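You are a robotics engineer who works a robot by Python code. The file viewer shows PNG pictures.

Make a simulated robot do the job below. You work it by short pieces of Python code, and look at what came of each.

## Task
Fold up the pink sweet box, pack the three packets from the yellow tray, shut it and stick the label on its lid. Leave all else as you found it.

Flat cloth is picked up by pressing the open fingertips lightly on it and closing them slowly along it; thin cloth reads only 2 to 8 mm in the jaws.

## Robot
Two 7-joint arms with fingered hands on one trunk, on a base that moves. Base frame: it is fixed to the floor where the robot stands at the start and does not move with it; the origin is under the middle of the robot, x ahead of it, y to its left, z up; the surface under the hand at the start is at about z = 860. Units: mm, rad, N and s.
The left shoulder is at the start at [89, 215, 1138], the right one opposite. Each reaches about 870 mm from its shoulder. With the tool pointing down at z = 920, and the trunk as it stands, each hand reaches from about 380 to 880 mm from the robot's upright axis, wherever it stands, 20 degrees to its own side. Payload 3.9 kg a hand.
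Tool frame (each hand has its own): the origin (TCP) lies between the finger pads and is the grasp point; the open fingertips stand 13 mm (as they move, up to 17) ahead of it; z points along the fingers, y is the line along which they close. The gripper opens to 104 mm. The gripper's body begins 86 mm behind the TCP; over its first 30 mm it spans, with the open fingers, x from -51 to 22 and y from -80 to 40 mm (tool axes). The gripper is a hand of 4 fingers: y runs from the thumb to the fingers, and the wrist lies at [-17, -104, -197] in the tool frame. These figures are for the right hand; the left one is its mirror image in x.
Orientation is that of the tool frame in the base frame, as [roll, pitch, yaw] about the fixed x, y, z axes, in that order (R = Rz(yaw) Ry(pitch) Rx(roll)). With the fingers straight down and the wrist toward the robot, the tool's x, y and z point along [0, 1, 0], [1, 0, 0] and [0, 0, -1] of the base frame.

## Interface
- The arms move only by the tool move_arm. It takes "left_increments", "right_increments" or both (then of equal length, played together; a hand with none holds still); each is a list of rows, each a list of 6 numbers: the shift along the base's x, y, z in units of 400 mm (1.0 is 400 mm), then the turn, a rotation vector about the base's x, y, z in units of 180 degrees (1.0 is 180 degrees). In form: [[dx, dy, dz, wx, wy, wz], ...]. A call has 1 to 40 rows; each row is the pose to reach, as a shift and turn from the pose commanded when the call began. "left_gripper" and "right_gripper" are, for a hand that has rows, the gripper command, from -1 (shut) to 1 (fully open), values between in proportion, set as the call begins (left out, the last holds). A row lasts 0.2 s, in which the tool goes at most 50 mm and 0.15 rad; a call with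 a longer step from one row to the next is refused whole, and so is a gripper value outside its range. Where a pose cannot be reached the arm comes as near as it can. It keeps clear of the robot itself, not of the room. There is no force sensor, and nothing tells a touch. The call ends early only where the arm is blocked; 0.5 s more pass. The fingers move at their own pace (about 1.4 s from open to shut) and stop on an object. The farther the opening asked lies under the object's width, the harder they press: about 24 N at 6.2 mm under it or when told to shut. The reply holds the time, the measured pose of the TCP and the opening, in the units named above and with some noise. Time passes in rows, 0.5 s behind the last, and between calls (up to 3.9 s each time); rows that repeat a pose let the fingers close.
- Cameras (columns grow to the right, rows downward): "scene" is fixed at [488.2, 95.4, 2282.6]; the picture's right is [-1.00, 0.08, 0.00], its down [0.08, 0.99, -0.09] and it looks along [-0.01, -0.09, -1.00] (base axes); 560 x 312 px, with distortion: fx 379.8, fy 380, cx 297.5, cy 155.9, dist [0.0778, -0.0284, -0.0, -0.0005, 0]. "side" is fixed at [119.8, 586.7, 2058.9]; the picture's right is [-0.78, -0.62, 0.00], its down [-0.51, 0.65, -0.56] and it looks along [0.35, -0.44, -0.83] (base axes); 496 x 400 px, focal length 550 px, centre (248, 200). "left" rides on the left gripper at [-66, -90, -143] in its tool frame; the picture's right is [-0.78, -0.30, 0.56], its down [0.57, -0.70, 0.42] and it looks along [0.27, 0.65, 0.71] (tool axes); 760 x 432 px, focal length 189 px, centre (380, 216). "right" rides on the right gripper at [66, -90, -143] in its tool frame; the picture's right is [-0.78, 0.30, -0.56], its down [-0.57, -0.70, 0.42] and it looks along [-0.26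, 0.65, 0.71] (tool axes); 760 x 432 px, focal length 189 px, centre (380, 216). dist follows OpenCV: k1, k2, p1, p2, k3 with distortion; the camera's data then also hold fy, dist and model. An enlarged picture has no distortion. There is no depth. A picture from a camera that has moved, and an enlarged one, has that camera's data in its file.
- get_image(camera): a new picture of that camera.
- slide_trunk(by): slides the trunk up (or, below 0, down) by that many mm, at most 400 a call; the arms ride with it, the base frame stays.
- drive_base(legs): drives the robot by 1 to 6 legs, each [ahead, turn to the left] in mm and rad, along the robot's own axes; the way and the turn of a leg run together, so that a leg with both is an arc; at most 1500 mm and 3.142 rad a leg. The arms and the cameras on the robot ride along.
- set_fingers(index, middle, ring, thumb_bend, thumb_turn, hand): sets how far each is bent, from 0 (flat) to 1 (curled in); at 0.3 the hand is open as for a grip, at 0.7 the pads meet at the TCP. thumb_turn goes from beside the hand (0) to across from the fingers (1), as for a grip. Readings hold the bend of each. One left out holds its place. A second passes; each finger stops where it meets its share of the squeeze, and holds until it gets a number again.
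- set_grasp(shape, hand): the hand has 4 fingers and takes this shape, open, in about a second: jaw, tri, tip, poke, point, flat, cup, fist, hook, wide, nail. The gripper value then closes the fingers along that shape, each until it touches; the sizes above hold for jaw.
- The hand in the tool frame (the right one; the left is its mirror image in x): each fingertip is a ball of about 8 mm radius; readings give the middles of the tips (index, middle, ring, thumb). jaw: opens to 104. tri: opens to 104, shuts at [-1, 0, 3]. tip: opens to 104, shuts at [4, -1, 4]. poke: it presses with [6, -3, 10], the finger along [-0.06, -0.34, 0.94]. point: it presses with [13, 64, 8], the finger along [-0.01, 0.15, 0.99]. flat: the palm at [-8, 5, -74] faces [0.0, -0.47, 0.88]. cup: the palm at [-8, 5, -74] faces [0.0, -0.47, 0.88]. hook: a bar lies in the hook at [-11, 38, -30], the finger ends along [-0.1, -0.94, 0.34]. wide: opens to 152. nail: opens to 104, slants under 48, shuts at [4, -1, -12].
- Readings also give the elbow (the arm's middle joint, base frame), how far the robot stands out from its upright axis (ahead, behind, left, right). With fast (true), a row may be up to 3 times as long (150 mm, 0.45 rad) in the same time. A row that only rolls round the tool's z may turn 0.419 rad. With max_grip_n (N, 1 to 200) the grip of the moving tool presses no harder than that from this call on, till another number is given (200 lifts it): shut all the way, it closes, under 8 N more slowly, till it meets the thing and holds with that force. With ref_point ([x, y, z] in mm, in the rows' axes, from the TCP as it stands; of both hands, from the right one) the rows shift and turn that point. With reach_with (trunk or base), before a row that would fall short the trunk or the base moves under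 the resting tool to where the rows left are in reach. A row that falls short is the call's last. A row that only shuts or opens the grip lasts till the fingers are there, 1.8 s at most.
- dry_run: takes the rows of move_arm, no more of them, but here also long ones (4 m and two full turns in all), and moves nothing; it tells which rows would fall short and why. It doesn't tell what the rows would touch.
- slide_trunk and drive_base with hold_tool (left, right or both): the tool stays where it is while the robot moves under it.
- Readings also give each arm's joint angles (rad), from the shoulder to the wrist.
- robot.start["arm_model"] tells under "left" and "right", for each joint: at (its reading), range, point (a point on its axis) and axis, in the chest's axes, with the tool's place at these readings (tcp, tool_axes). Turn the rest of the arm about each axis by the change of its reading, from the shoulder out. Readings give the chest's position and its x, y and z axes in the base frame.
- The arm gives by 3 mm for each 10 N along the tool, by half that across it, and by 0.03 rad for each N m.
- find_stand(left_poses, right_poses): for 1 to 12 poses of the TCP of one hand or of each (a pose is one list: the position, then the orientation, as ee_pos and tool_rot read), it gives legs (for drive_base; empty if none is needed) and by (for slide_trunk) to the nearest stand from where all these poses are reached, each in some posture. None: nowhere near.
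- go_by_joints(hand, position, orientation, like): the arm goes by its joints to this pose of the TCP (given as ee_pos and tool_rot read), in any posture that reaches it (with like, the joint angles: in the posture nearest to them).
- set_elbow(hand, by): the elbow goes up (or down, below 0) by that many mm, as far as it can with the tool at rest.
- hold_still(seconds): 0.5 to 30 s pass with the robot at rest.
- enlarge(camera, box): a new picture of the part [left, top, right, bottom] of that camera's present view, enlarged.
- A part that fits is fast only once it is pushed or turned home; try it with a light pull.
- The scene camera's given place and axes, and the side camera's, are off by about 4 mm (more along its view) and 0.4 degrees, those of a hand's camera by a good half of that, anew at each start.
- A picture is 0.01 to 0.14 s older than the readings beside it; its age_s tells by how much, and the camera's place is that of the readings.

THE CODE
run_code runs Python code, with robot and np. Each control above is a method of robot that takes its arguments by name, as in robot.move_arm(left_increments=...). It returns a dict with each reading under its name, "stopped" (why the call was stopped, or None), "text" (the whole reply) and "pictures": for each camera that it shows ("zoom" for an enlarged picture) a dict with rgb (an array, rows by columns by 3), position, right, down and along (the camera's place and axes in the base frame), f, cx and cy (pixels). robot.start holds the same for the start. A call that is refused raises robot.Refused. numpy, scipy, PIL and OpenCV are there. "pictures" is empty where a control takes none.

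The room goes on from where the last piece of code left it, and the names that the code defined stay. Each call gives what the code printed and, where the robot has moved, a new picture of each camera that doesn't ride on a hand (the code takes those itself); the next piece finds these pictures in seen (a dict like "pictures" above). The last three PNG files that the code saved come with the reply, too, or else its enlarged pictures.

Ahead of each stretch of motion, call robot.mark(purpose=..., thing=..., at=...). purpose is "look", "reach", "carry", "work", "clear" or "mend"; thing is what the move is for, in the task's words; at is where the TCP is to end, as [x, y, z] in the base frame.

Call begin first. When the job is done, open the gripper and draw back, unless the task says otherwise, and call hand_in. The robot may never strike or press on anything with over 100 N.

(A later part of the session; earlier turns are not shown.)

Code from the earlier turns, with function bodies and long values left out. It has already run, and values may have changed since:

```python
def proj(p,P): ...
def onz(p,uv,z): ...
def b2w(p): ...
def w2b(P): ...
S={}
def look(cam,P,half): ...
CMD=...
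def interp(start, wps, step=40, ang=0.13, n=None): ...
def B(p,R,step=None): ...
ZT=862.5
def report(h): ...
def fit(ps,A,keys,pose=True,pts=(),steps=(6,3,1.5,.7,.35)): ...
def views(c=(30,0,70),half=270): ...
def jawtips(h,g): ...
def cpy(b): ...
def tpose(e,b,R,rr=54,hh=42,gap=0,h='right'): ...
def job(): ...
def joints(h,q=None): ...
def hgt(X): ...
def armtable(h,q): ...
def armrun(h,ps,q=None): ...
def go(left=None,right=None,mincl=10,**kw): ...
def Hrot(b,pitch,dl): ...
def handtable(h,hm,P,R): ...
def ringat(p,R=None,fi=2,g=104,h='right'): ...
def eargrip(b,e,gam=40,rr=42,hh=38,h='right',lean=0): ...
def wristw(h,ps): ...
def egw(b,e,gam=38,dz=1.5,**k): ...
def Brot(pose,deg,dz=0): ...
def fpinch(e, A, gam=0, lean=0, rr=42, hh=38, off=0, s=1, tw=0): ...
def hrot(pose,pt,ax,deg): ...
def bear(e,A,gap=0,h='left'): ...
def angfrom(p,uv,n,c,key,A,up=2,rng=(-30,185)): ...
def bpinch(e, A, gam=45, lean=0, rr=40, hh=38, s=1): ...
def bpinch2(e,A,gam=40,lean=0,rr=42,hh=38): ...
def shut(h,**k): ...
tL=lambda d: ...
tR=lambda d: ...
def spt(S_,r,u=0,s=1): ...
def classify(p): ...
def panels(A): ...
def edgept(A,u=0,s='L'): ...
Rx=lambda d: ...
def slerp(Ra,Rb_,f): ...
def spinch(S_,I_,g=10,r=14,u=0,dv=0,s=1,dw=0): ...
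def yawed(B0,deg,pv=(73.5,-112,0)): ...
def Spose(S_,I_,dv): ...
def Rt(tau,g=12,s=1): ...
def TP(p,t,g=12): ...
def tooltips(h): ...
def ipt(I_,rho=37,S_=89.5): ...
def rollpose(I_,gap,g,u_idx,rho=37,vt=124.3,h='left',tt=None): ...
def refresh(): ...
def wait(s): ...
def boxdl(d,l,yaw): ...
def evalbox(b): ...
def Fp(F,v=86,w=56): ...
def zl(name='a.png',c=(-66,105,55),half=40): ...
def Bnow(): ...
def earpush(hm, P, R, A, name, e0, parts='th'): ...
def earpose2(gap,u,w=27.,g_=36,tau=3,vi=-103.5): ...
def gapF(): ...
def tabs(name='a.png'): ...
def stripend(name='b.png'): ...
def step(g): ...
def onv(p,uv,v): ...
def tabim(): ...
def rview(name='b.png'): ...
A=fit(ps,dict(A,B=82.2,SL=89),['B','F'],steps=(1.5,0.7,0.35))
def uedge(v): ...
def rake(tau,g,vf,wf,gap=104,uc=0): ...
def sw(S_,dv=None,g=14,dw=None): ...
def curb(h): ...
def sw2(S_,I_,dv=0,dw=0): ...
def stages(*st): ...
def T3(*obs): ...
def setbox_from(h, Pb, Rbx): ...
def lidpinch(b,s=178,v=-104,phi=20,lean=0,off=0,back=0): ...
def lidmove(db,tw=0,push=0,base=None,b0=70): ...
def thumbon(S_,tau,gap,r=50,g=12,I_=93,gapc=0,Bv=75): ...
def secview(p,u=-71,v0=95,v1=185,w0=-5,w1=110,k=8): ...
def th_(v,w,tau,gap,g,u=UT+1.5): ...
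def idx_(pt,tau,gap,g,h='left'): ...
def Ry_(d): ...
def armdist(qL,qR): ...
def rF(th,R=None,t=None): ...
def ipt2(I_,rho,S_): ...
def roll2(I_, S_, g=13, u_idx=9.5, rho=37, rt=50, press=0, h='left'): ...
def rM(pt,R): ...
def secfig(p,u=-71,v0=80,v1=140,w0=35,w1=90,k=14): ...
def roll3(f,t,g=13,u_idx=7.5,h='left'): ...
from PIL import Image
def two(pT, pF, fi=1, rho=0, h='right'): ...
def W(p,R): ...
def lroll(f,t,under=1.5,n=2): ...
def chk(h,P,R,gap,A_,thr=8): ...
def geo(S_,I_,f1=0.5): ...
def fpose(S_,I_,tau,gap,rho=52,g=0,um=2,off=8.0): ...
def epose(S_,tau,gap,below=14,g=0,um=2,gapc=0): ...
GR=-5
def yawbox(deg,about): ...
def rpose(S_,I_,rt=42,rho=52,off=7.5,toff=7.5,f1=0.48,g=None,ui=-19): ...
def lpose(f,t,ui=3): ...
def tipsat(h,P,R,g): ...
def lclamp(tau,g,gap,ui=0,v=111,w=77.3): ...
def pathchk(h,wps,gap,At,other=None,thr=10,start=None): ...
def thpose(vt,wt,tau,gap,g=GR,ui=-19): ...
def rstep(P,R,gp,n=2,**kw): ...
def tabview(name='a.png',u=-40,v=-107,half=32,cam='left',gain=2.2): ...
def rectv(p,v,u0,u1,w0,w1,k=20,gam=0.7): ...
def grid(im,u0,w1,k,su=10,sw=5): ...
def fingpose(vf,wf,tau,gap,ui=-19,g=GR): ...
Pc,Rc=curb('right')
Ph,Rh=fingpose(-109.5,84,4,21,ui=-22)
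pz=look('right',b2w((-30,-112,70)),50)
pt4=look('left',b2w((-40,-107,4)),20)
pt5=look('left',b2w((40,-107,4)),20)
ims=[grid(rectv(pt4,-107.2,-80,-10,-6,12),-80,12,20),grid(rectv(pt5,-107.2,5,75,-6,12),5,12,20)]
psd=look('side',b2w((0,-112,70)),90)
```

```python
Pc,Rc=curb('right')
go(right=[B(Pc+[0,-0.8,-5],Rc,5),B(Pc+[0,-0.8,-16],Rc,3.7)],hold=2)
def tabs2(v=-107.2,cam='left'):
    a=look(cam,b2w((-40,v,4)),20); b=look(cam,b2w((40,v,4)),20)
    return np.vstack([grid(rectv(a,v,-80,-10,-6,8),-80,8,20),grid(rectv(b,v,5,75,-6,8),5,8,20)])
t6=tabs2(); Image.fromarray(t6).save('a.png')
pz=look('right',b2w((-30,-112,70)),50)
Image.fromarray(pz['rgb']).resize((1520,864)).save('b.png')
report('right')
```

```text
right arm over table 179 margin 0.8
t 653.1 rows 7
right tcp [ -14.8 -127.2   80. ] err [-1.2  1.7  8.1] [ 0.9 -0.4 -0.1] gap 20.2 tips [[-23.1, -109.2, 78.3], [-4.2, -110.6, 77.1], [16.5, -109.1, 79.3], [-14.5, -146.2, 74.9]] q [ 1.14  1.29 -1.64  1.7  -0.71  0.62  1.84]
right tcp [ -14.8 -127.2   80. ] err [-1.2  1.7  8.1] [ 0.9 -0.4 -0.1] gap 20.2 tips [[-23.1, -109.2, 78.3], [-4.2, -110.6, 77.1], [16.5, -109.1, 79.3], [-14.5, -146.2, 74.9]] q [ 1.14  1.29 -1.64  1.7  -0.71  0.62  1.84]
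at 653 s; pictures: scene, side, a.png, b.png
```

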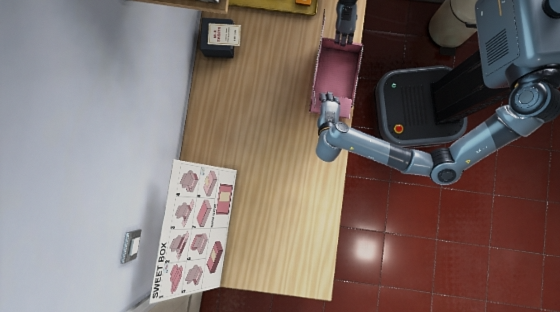

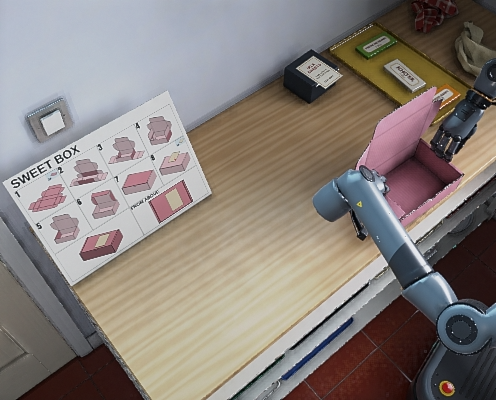

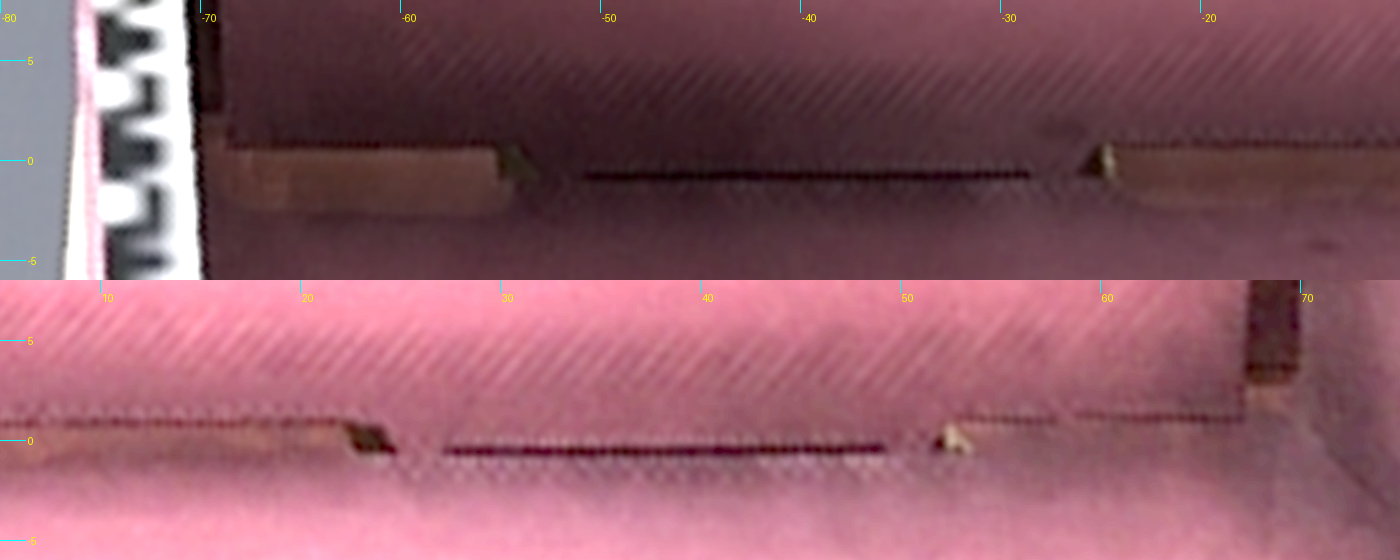

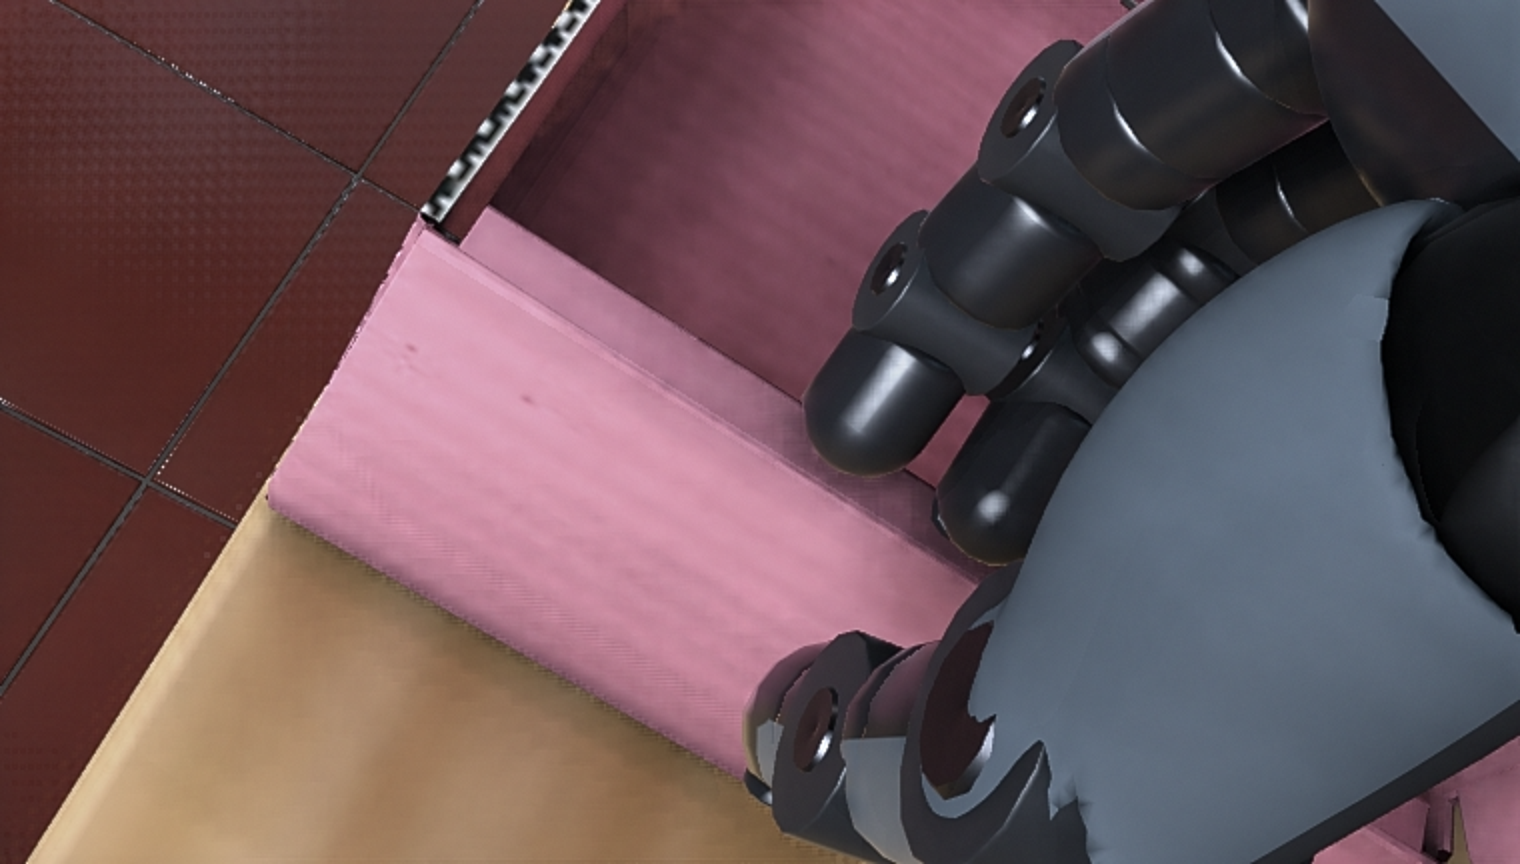

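```python
Pc,Rc=curb('right')
go(right=[B(Pc+[0,0.5,-4.5],Rc,2.3)],hold=3)
t7=tabs2(); Image.fromarray(np.vstack([t6,t7])).save('a.png')
pz=look('right',b2w((-30,-112,70)),50)
Image.fromarray(pz['rgb']).resize((1520,864)).save('b.png')
report('right')
```

```text
right arm over table 175 margin 0.84
t 654.6 rows 5
right tcp [ -14.4 -126.4   80.1] err [-0.9  2.1 12.7] [ 1.  -0.8 -0.2] gap 20.6 tips [[-22.9, -106.5, 78.4], [-3.6, -110.0, 77.3], [16.9, -108.2, 79.7], [-14.1, -145.3, 75.0]] q [ 1.14  1.29 -1.63  1.7  -0.71  0.61  1.84]
right tcp [ -14.4 -126.4   80.1] err [-0.9  2.1 12.7] [ 1.  -0.8 -0.2] gap 20.6 tips [[-22.9, -106.5, 78.4], [-3.6, -110.0, 77.3], [16.9, -108.2, 79.7], [-14.1, -145.3, 75.0]] q [ 1.14  1.29 -1.63  1.7  -0.71  0.61  1.84]
at 655 s; pictures: scene, side, a.png, b.png
```

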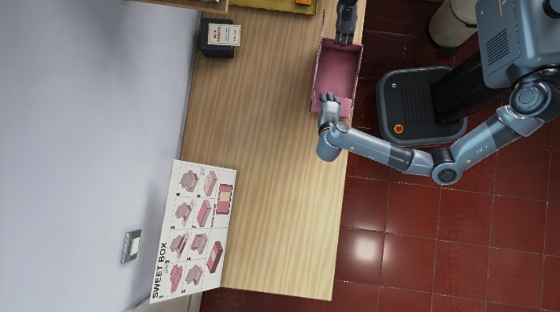

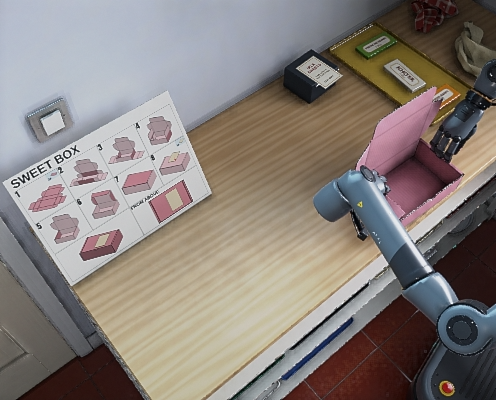

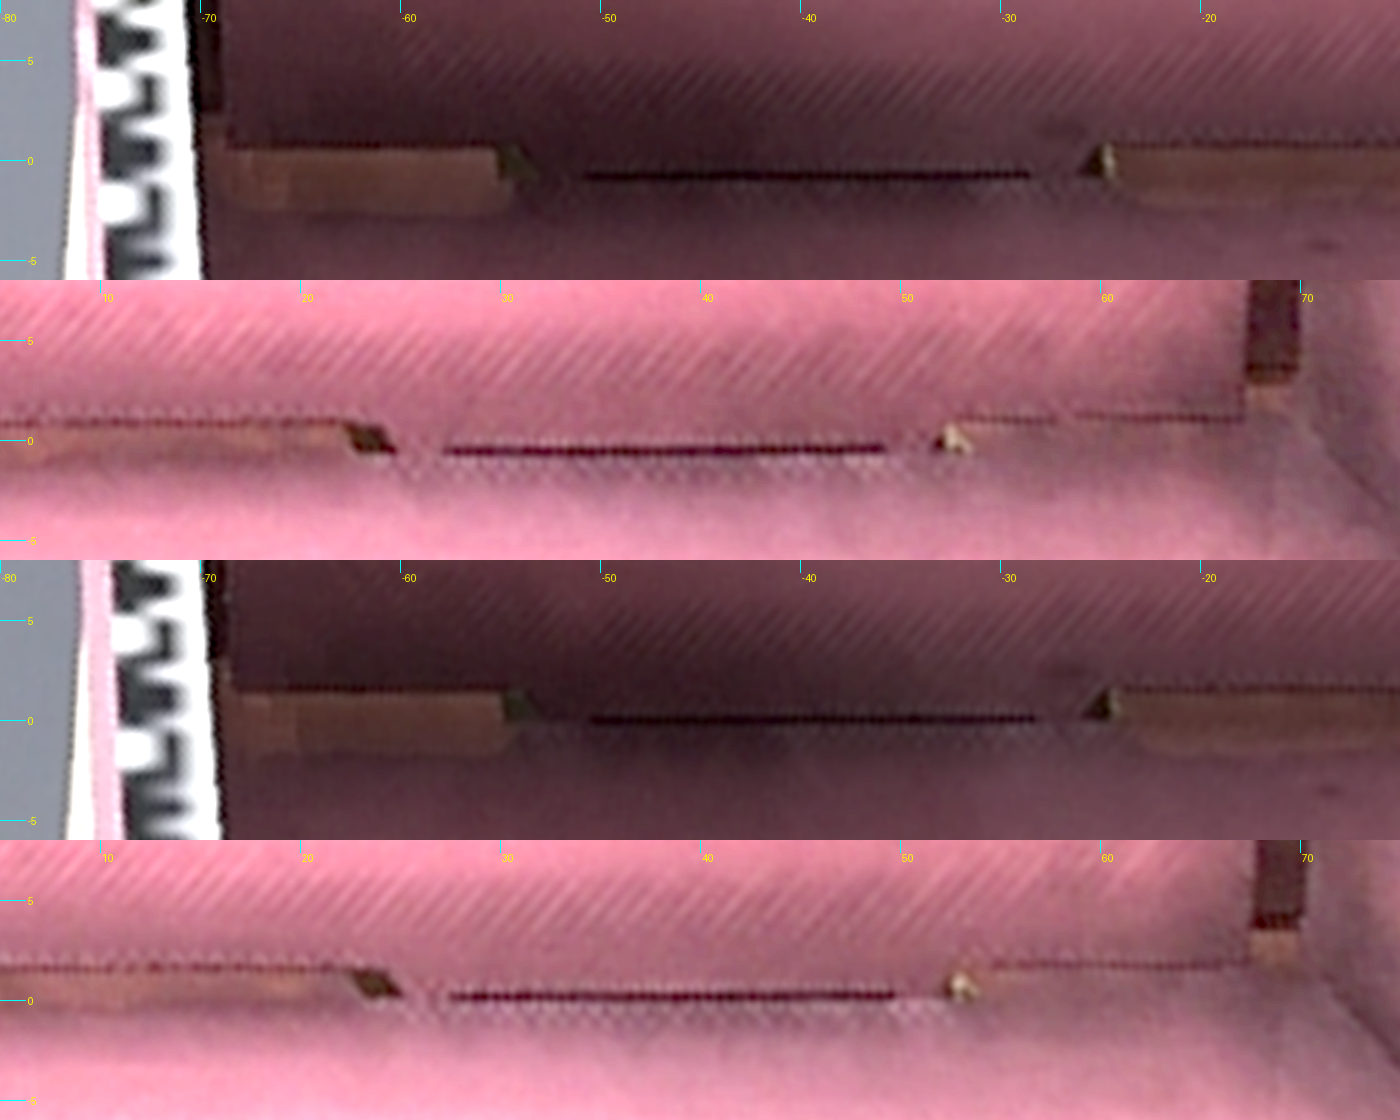

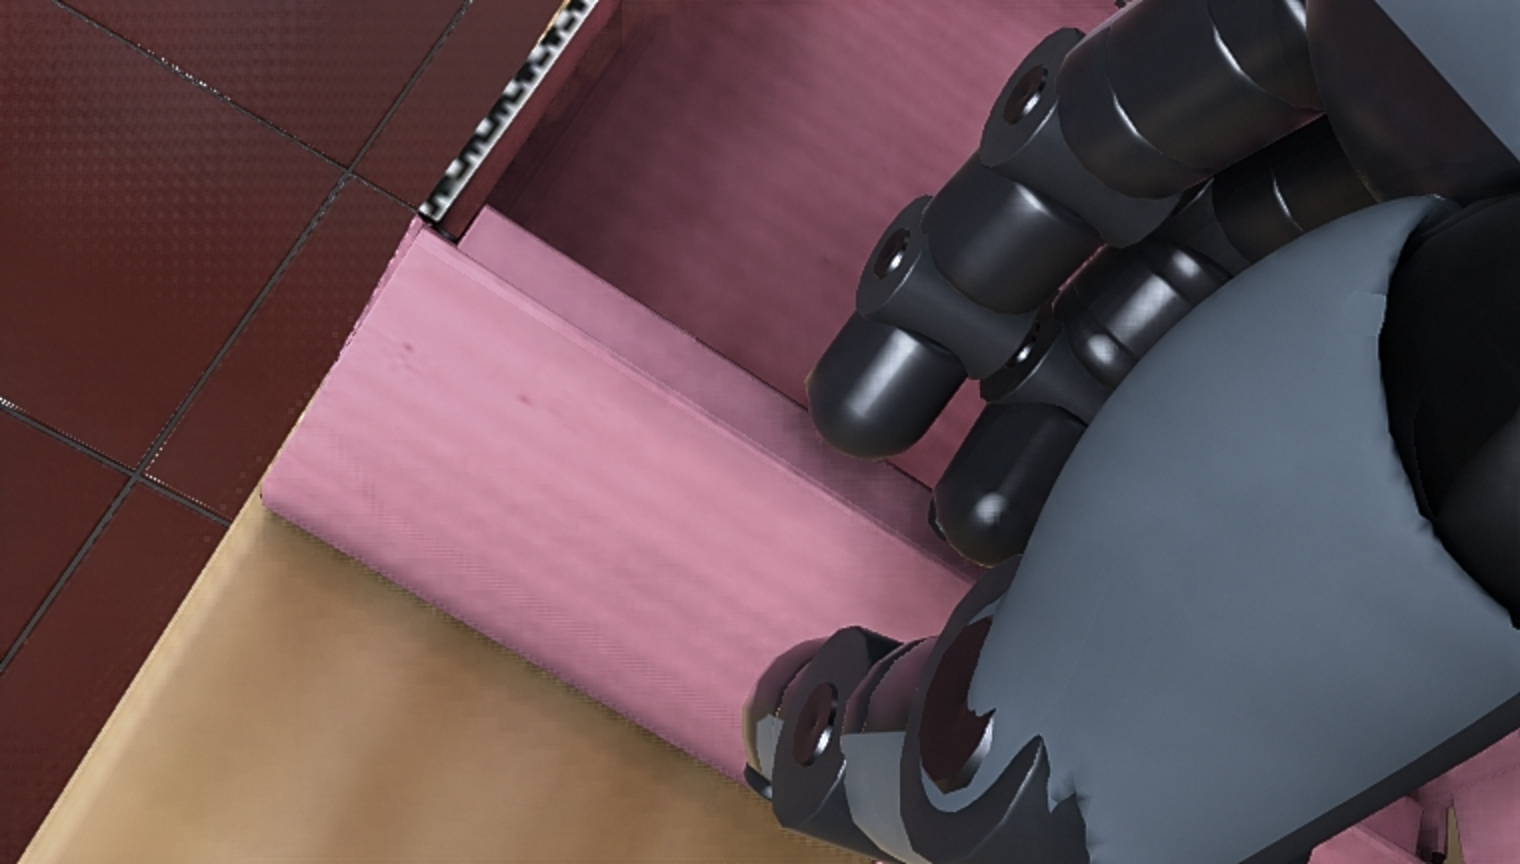

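```python
vL=116.5
def lp(S_,I_,rt,rho,off=8.0,toff=8.2,g=7,ui=-2,th1=None):
    s=np.radians(S_); th1=0.43*I_ if th1 is None else th1
    H=np.array([vL,1.3]); d=np.array([np.cos(s),np.sin(s)]); n=np.array([np.sin(s),-np.cos(s)])
    T=H+68*d; a=np.radians(S_+th1); Q=T+6.5*np.array([np.cos(a),np.sin(a)])
    b=np.radians(S_+I_); dp=np.array([np.cos(b),np.sin(b)]); npn=np.array([np.sin(b),-np.cos(b)])
    f=Q+rho*dp+off*npn; t=H+rt*d+toff*n
    return lft(f,t,g,ui)
def lft(f,t,g=7,ui=-2):
    f=np.array(f,float); t=np.array(t,float)
    from scipy.optimize import least_squares
    def res(x):
        R=Rt(x[0],g,1); tp=jawtips('left',x[1]); dd=R@(tp[0]-tp[3])
        return dd[1:]-(f-t)
    x=least_squares(res,[np.degrees(np.arctan2(f[1]-t[1],t[0]-f[0])),max(2,np.linalg.norm(f-t)-16)],diff_step=1e-2).x
    R=Rt(x[0],g,1); tp=jawtips('left',x[1])
    return np.array([ui,f[0],f[1]])-R@tp[0],R,x[1],x[0]
report('left')
LS=[]
for (S_,I_,rt,rho) in [(51,108,58,48),(62,108,50,47),(74,108,42,46),(85,110,35,46),(88,120,32,46),(89,131,29,47),(89.5,143,26,49),(90,156,22,49),(90,163,19,51),(90,169,18,52),(90,180,20,50)]:
    P,R,gp,tau=lp(S_,I_,rt,rho); LS.append((P,R,gp))
    At=dict(A); At.update({'SL':S_,'IL':I_,'B':88})
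    print(S_,I_,P.round(1),'gap',round(gp,1),'tau',round(tau,1),tipsat('left',P,R,gp)[0::3],{k:v for k,v in chk('left',P+[0,115-vL,0],R,gp,At,6).items() if not (k[-4:] in('3-IL','3-SL'))})
o,q=armrun('left',interp(CMD['left'],[B(P,R) for P,R,g in LS])); print([x[0] for x in o],min(x[1] for x in o))
```

```text
left tcp [ 12.1 145.3  72.3] err [-1.3  1.9  6.8] [-0.9 -0.3  0.3] gap 51.6 tips [[3.4, 111.9, 76.0], [23.6, 112.7, 79.4], [44.3, 115.1, 85.6], [12.1, 178.6, 59.6]] q [ 0.66  0.64 -0.47  1.38  1.72 -1.41 -1.41]
51 108 [  6.7 140.8  66.2] gap 44.8 tau 48.6 [[-2.0, 116.5, 85.3], [7.0, 159.4, 41.2]] {'th3-stL': 3.2}
62 108 [  6.7 127.   65.7] gap 45.4 tau 45.4 [[-2.0, 101.5, 83.5], [7.0, 147.2, 41.6]] {}
74 108 [  6.8 113.3  62.4] gap 47.1 tau 40.8 [[-2.0, 85.7, 78.7], [7.1, 136.0, 39.4]] {}
85 110 [  6.9 101.7  56.2] gap 49.2 tau 34.1 [[-2.0, 71.5, 69.7], [7.2, 127.7, 35.5]] {'th3-eBL': 2.8}
88 120 [ 6.7 99.3 49.8] gap 45.3 tau 27.6 [[-2.0, 69.6, 58.9], [7.0, 125.8, 33.0]] {'th3-eFL': 5.4, 'th3-eBL': 0.8}
89 131 [ 6.5 99.4 43.5] gap 40.5 tau 22.1 [[-2.0, 71.2, 48.9], [6.8, 125.2, 30.2]] {'th3-eFL': 4.8, 'th3-eBL': 0.2}
89.5 143 [  6.2 100.8  36.9] gap 34.2 tau 15.8 [[-2.0, 75.2, 38.4], [6.5, 124.9, 27.2]] {'th3-eFL': 4.4, 'th3-eBL': -0.0}
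90 156 [  5.7 104.5  30.8] gap 25.2 tau 13.1 [[-2.0, 83.3, 30.3], [6.1, 124.7, 23.3]] {'th3-eFL': 3.9, 'th3-eBL': -0.3}
90 163 [  5.5 106.6  26.7] gap 20.3 tau 11.1 [[-2.0, 87.8, 25.1], [5.8, 124.7, 20.3]] {'th3-eFL': 3.7, 'th3-eBL': -0.3}
90 169 [  5.2 108.7  24.5] gap 15.3 tau 8.3 [[-2.0, 92.5, 21.7], [5.6, 124.7, 19.3]] {'th3-eFL': 3.5, 'th3-eBL': -0.3}
90 180 [  4.7 113.2  25. ] gap 5.5 tau 3.6 [[-2.0, 102.2, 20.7], [5.1, 124.7, 21.3]] {'index3-eFL': 5.5, 'th2-eFL': 4.6, 'th3-eFL': 3.2, 'middle3-eBL': 4.8, 'ring3-eBL': 3.8, 'th2-eBL': 4.3, 'th3-eBL': -0.3, 'th1-SL': 4.6, 'th2-SL': 3.3, 'th1-stL': 4.6, 'index2-IL': 5.3, 'middle2-IL': 4.6}
[137, 120, 102, 77, 52, 64, 78, 96, 107, 115, 124, 124, 124, 128, 138] 0.31
at 655 s; pictures: none, as the robot has not moved
```

```python
def lth(vt,wt,tau,gap,g=7,ui=-2):
    R=Rt(tau,g,1); t=jawtips('left',gap)
    P=np.array([0,vt,wt])-R@t[3]; P[0]+=ui-(P+R@t[0])[0]
    return P,R
PLx,RLx=curb('left'); Pc,Rc=curb('right')
wl=[B(PLx+[0,0,12],RLx,12),B(*lth(174,52,30,52,ui=1),12),B(*lth(167,43,42,52),10),B(*lth(147.5,41,43,52),8),B(*lth(136,39,39,52),8),B(*lth(129,35.5,34,52),6)]
robot.mark(purpose='work',thing='pink sweet box, left side wall',at=b2w(lth(129,35.5,34,52)[0]).round().tolist())
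go(left=wl,right=[B(Pc+[0,0,5],Rc,2)])
ps=views()
A.update({'SL':83,'IL':110})
r=fit(ps,A,['F','B','SL','IL'],pose=False)
pr=look('right',b2w((0,110,40)),110)
Image.fromarray(pr['rgb']).resize((1520,864)).save('a.png')
pl=look('left',b2w((-30,115,50)),90)
Image.fromarray(pl['rgb']).resize((1520,864)).save('b.png')
Image.fromarray(ps[1]['rgb']).resize((1120,624)).save('c.png')
```

```text
left arm over table 74 margin 0.4
right arm over table 176 margin 0.84
t 657.9 rows 13
left tcp [  3.8 102.3  58.3] err [-3.2  0.5  1.3] [-0.2 -0.2 -0.2] gap 53.1 tips [[-5.6, 72.0, 72.4], [14.7, 73.3, 75.2], [35.5, 77.0, 80.0], [4.3, 129.9, 35.8]] q [ 0.62  0.53 -0.39  1.19  1.93 -1.46 -1.58]
right tcp [ -13.7 -129.9   81.6] err [-0.2 -1.5  9.2] [ 0.7 -0.7 -0.1] gap 20.9 tips [[-22.2, -110.0, 79.9], [-3.2, -110.6, 78.4], [17.6, -111.8, 81.1], [-13.4, -148.9, 76.6]] q [ 1.14  1.3  -1.64  1.71 -0.72  0.61  1.85]
{'B': 89.2, 'lid': -1, 'wL': 12, 'wR': 2.0, 'tuck': 0, 'SL': 81.5, 'SR': 90, 'F': 91.8, 'eFL': 88, 'eFR': 88, 'eBR': 88, 'eBL': 88, 'IL': 113.0, 'roll': 0, 'pitch': 0.0, 'IR': 180, 'rollL': 0} shift [0. 0. 0.] dth 0.0 edge u -77.8
at 658 s; pictures: scene, side, a.png, b.png, c.png
```

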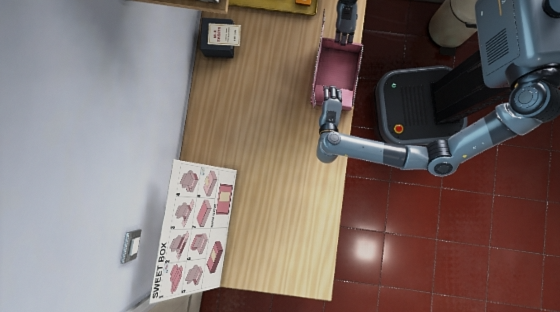

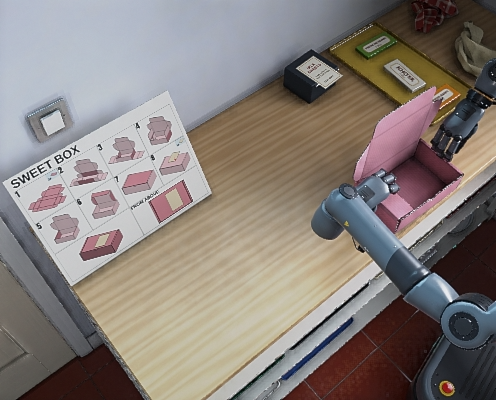

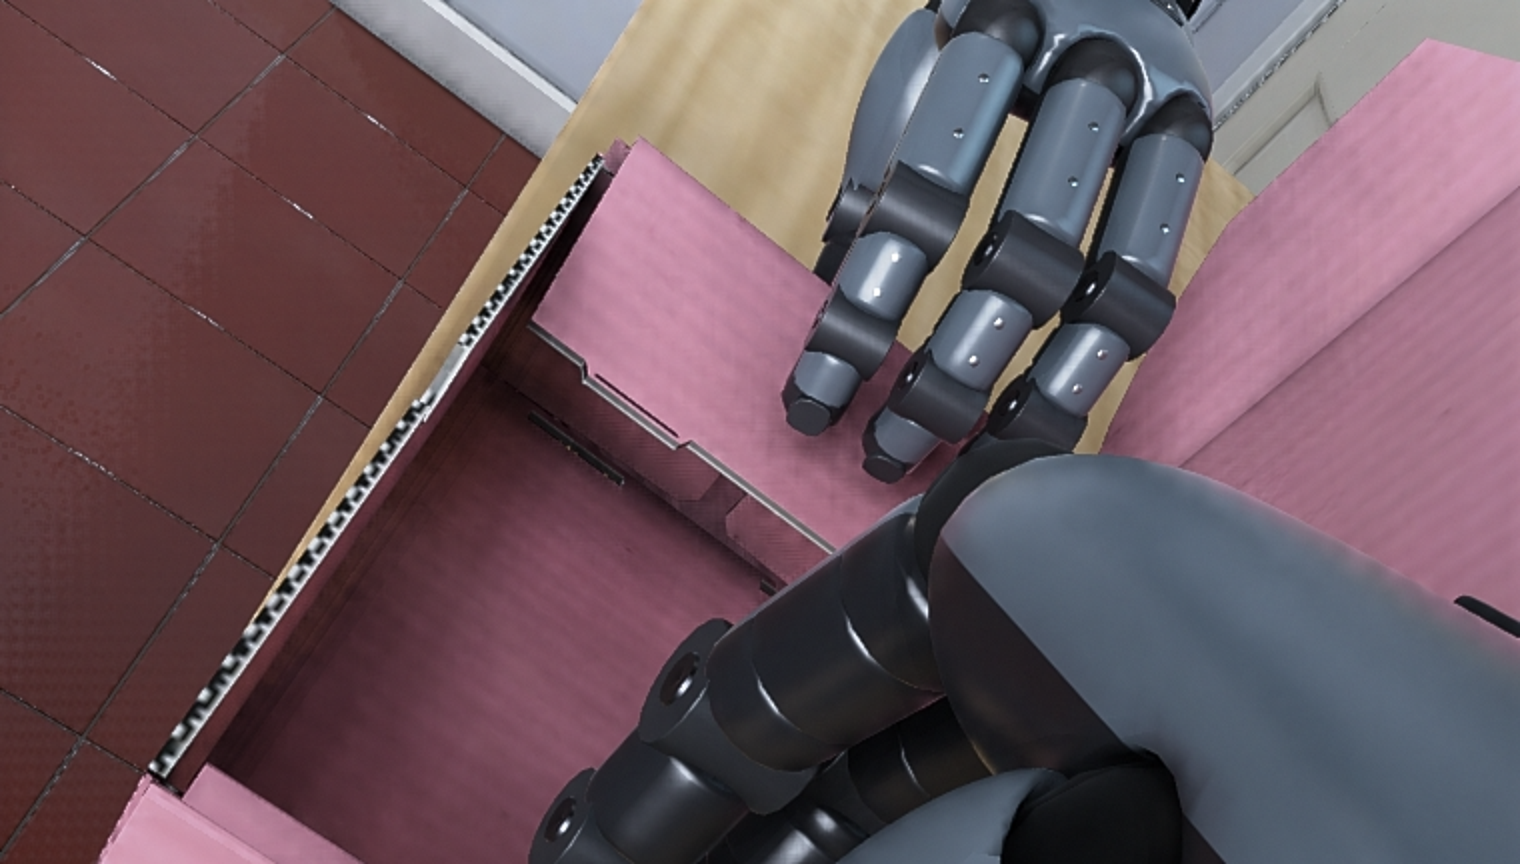

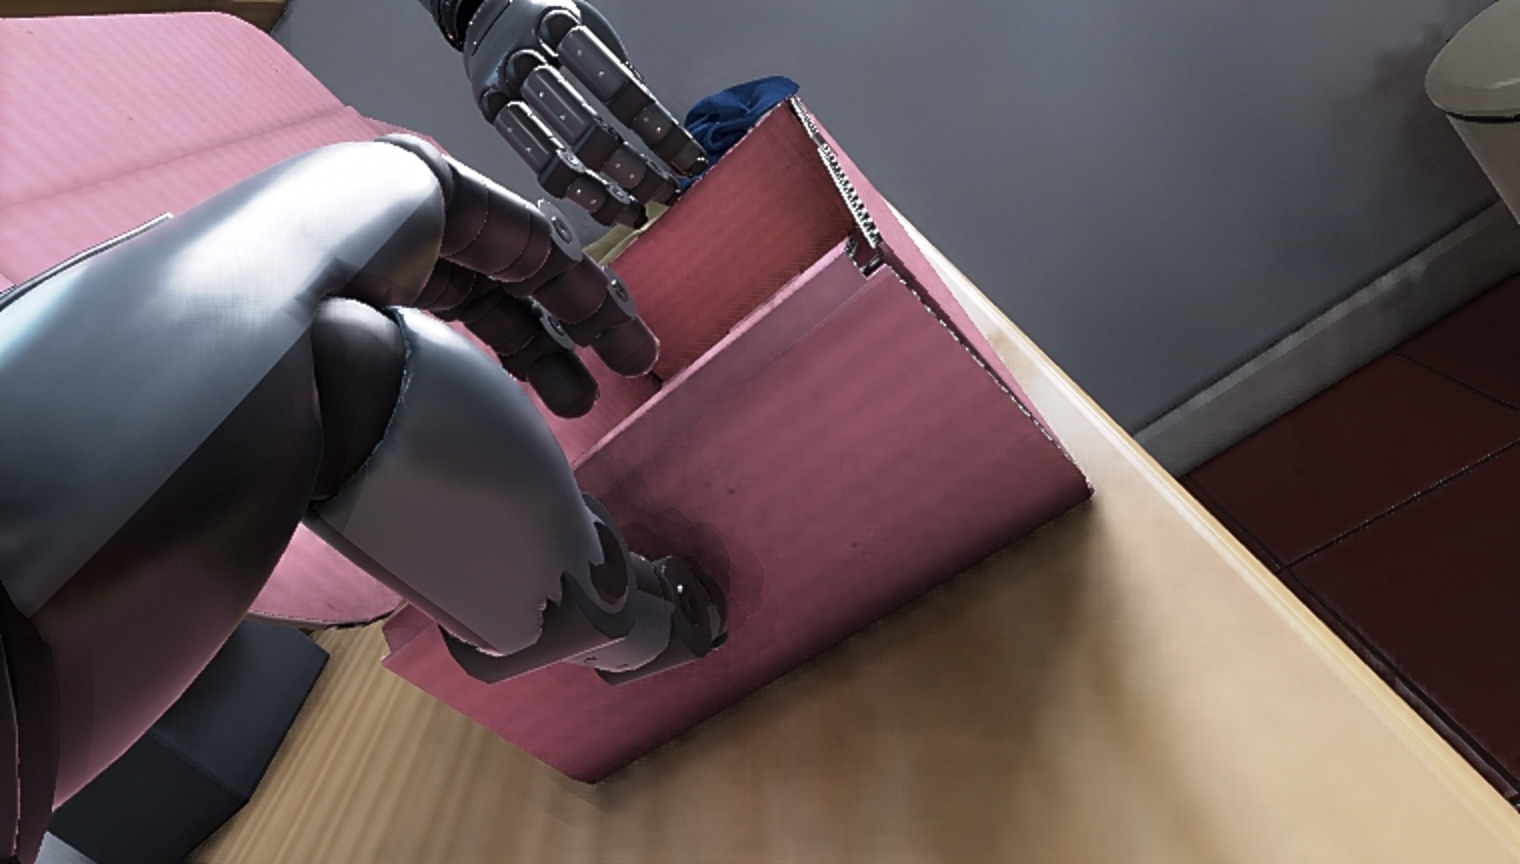

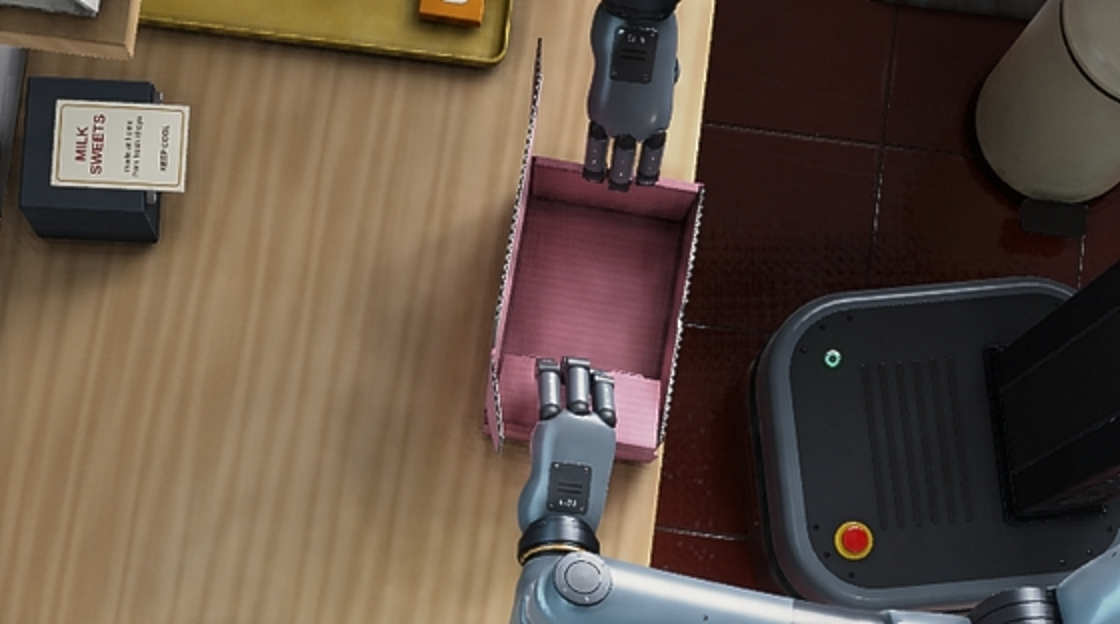

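```python
def lstep(P,R,gp,n=2,**kw):
    Pc,Rc=curb('left')
    go(left=[B(Pc+(P-Pc)*(i+1)/n,slerp(Rc,R,(i+1)/n),50) for i in range(n)],lg=gp,**kw)
robot.mark(purpose='work',thing='pink sweet box, left inner wall',at=b2w(LS[-1][0]).round().tolist())
dP=np.array([1.5,-0.5,-0.5])
for k in (4,5,6):
    lstep(LS[k][0]+dP,LS[k][1],LS[k][2]+1.5,2)
ps=views()
A.update({'SL':89,'IL':146})
r=fit(ps,A,['F','B','SL','IL'],pose=False)
pr=look('right',b2w((-20,105,30)),80)
Image.fromarray(pr['rgb']).resize((1520,864)).save('a.png')
pl=look('left',b2w((-50,115,55)),50)
Image.fromarray(pl['rgb']).resize((1520,864)).save('b.png')
report('left');report('right')
```

```text
left arm over table 102 margin 0.58
t 658.8 rows 2
left tcp [ 5.1 99.  51.2] err [-3.1  0.3  1.9] [-0.3 -0.3 -0.1] gap 47.5 tips [[-4.7, 69.1, 60.6], [16.5, 70.5, 63.5], [36.1, 73.4, 69.2], [6.1, 128.1, 32.8]] q [ 0.62  0.55 -0.44  1.27  1.85 -1.4  -1.52]
left arm over table 111 margin 0.62
t 659.8 rows 2
left tcp [  5.  104.1  42.2] err [-3.   5.2 -0.8] [-0.1 -0.2  0.1] gap 31.0 tips [[-2.3, 88.3, 46.1], [16.4, 84.9, 48.9], [35.7, 86.8, 54.1], [5.1, 122.6, 32.6]] q [ 0.62  0.57 -0.48  1.32  1.77 -1.37 -1.47]
left arm over table 119 margin 0.66
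t 660.8 rows 2
left tcp [  4.4 100.5  38.3] err [-3.3  0.2  1.9] [-0.2 -0.3 -0. ] gap 34.2 tips [[-4.0, 78.7, 40.2], [15.9, 78.4, 43.2], [35.0, 82.0, 48.3], [5.6, 125.8, 28.3]] q [ 0.63  0.59 -0.54  1.4   1.68 -1.34 -1.4 ]
{'B': 88.9, 'lid': -1, 'wL': 12, 'wR': 2.0, 'tuck': 0, 'SL': 89.0, 'SR': 90, 'F': 91.8, 'eFL': 88, 'eFR': 88, 'eBR': 88, 'eBL': 88, 'IL': 86.0, 'roll': 0, 'pitch': 0.0, 'IR': 180, 'rollL': 0} shift [0. 0. 0.] dth 0.0 edge u -77.8
left tcp [  4.4 100.6  38.2] err [-3.3  0.3  1.8] [-0.2 -0.3 -0. ] gap 34.2 tips [[-4.0, 78.8, 40.1], [15.9, 78.5, 43.1], [35.0, 82.1, 48.2], [5.6, 125.8, 28.2]] q [ 0.63  0.59 -0.54  1.4   1.68 -1.34 -1.4 ]
right tcp [ -14.3 -130.    81.7] err [-0.7 -1.5  9.3] [ 0.5 -0.8 -0.2] gap 21.3 tips [[-22.7, -110.0, 79.8], [-3.3, -111.0, 78.2], [17.1, -111.9, 81.1], [-14.0, -148.9, 76.7]] q [ 1.14  1.3  -1.64  1.71 -0.72  0.61  1.85]
at 661 s; pictures: scene, side, a.png, b.png
```

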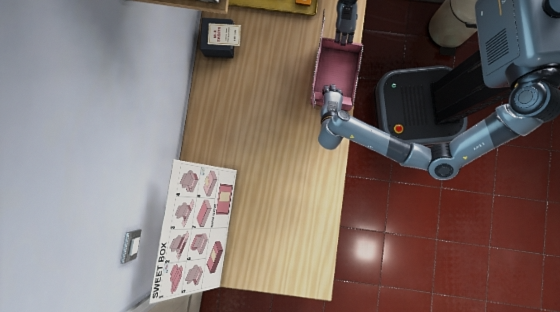

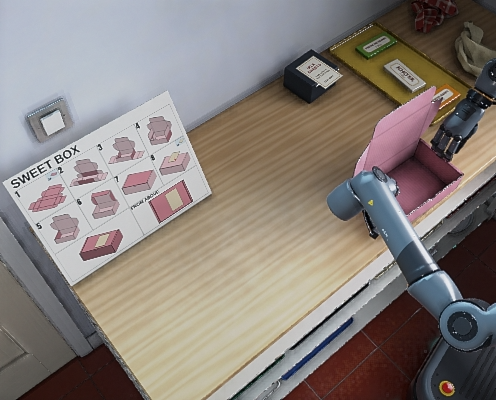

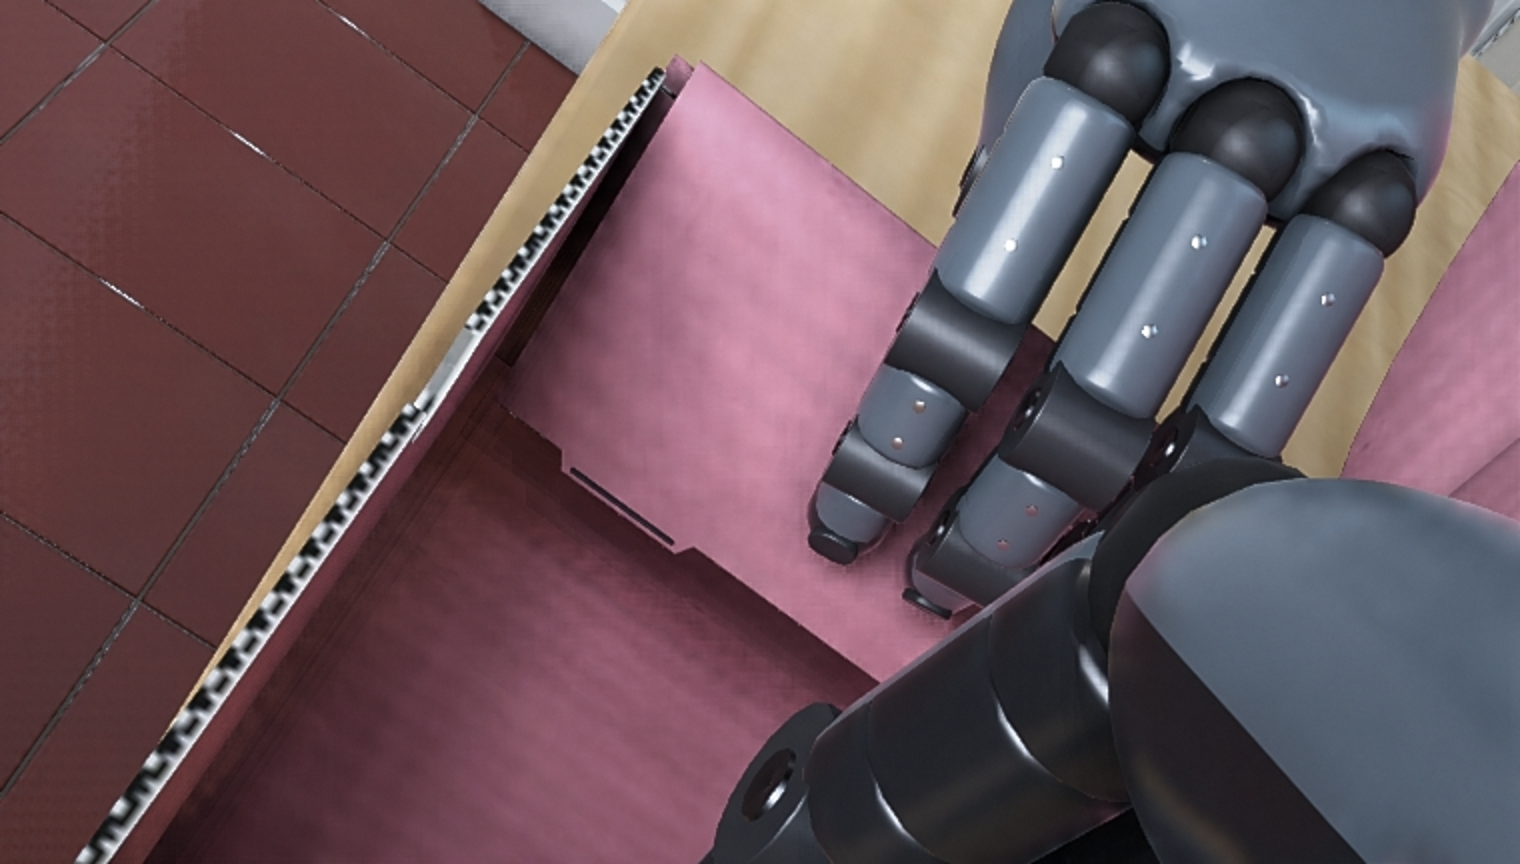

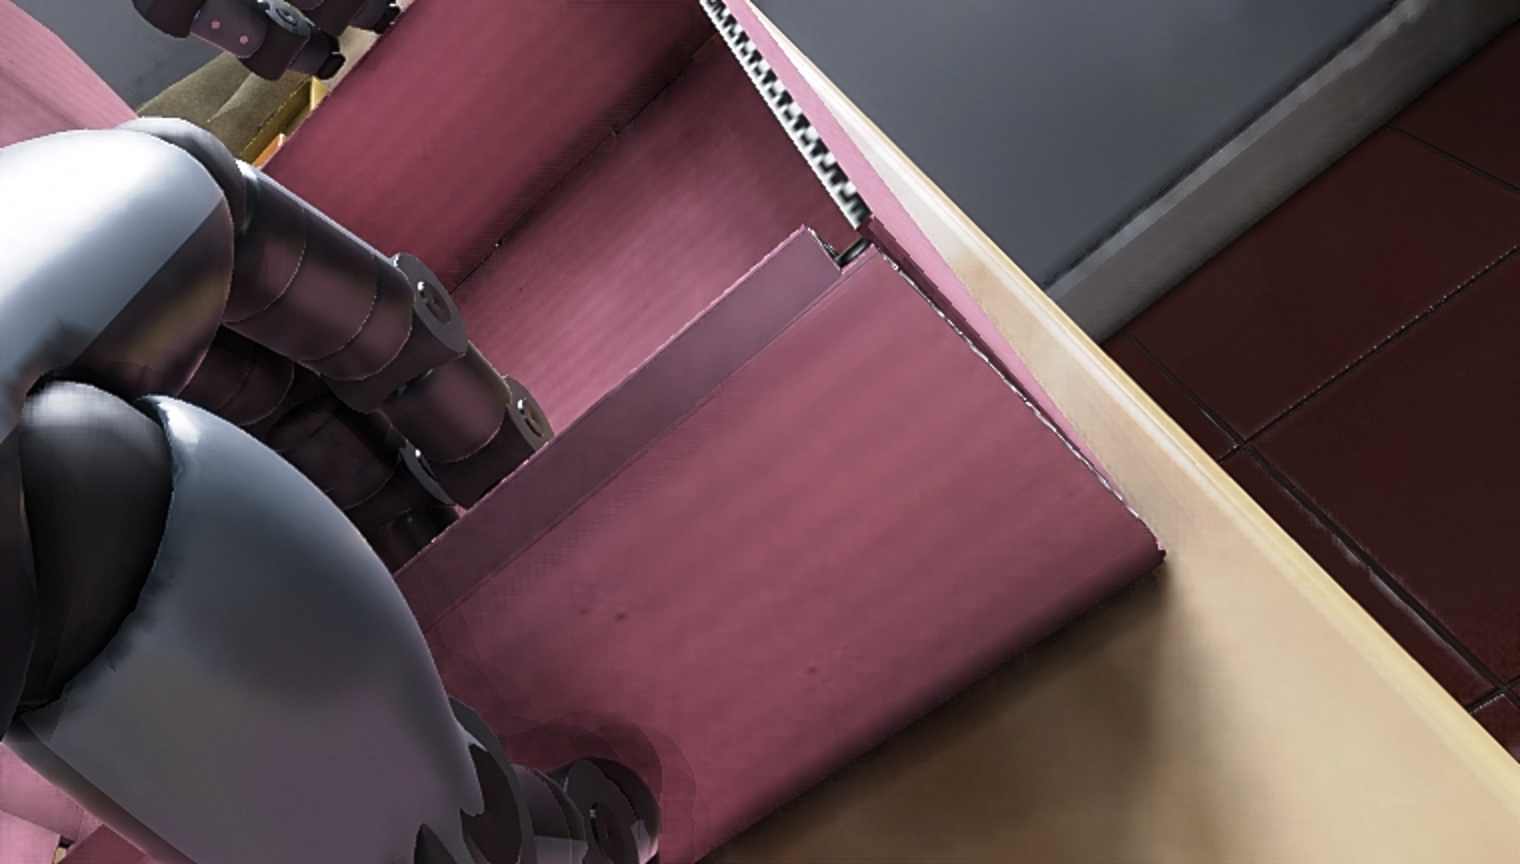

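```python
dP=np.array([1.5,0,-0.5])
for k in (7,8,9):
    lstep(LS[k][0]+dP,LS[k][1],LS[k][2]+1.5,2)
pr=look('right',b2w((-30,105,20)),60)
Image.fromarray(pr['rgb']).resize((1520,864)).save('a.png')
pl=look('left',b2w((-50,115,55)),50)
Image.fromarray(pl['rgb']).resize((1520,864)).save('b.png')
report('left');report('right')
```

```text
left arm over table 124 margin 0.68
t 662.0 rows 2
left tcp [  4.7 110.   29.5] err [-2.5  5.5 -0.9] [-0.1 -0.1  0.2] gap 21.5 tips [[-3.0, 100.0, 29.5], [16.0, 95.8, 31.8], [35.0, 95.4, 36.9], [4.4, 123.0, 26.6]] q [ 0.63  0.59 -0.56  1.4   1.64 -1.33 -1.39]
left arm over table 124 margin 0.69
t 663.0 rows 2
left tcp [  3.5 108.   28. ] err [-3.4  1.4  1.8] [ 0.  -0.  -0.1] gap 22.5 tips [[-3.4, 93.2, 27.4], [14.9, 92.5, 29.6], [35.1, 93.6, 34.3], [4.6, 125.0, 23.3]] q [ 0.64  0.6  -0.58  1.41  1.61 -1.32 -1.37]
left arm over table 126 margin 0.7
t 664.0 rows 2
left tcp [  3.9 112.   25. ] err [-2.8  3.3  1. ] [-0.1  0.2  0.1] gap 14.3 tips [[-3.6, 101.7, 23.5], [15.5, 100.1, 25.8], [34.0, 100.4, 30.9], [5.2, 124.0, 22.5]] q [ 0.64  0.61 -0.6   1.43  1.57 -1.32 -1.34]
left tcp [  3.9 112.   25. ] err [-2.8  3.3  1. ] [-0.1  0.2  0.1] gap 14.3 tips [[-3.6, 101.7, 23.5], [15.5, 100.1, 25.8], [34.0, 100.4, 30.9], [5.2, 124.0, 22.5]] q [ 0.64  0.61 -0.6   1.43  1.57 -1.32 -1.34]
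right tcp [ -14.1 -128.7   80.8] err [-0.6 -0.2  8.4] [ 0.5 -0.8 -0.2] gap 21.0 tips [[-22.6, -108.7, 78.9], [-3.0, -110.5, 77.4], [17.2, -110.5, 80.2], [-13.8, -147.6, 75.8]] q [ 1.14  1.3  -1.64  1.71 -0.72  0.61  1.85]
at 664 s; pictures: scene, side, a.png, b.png
```

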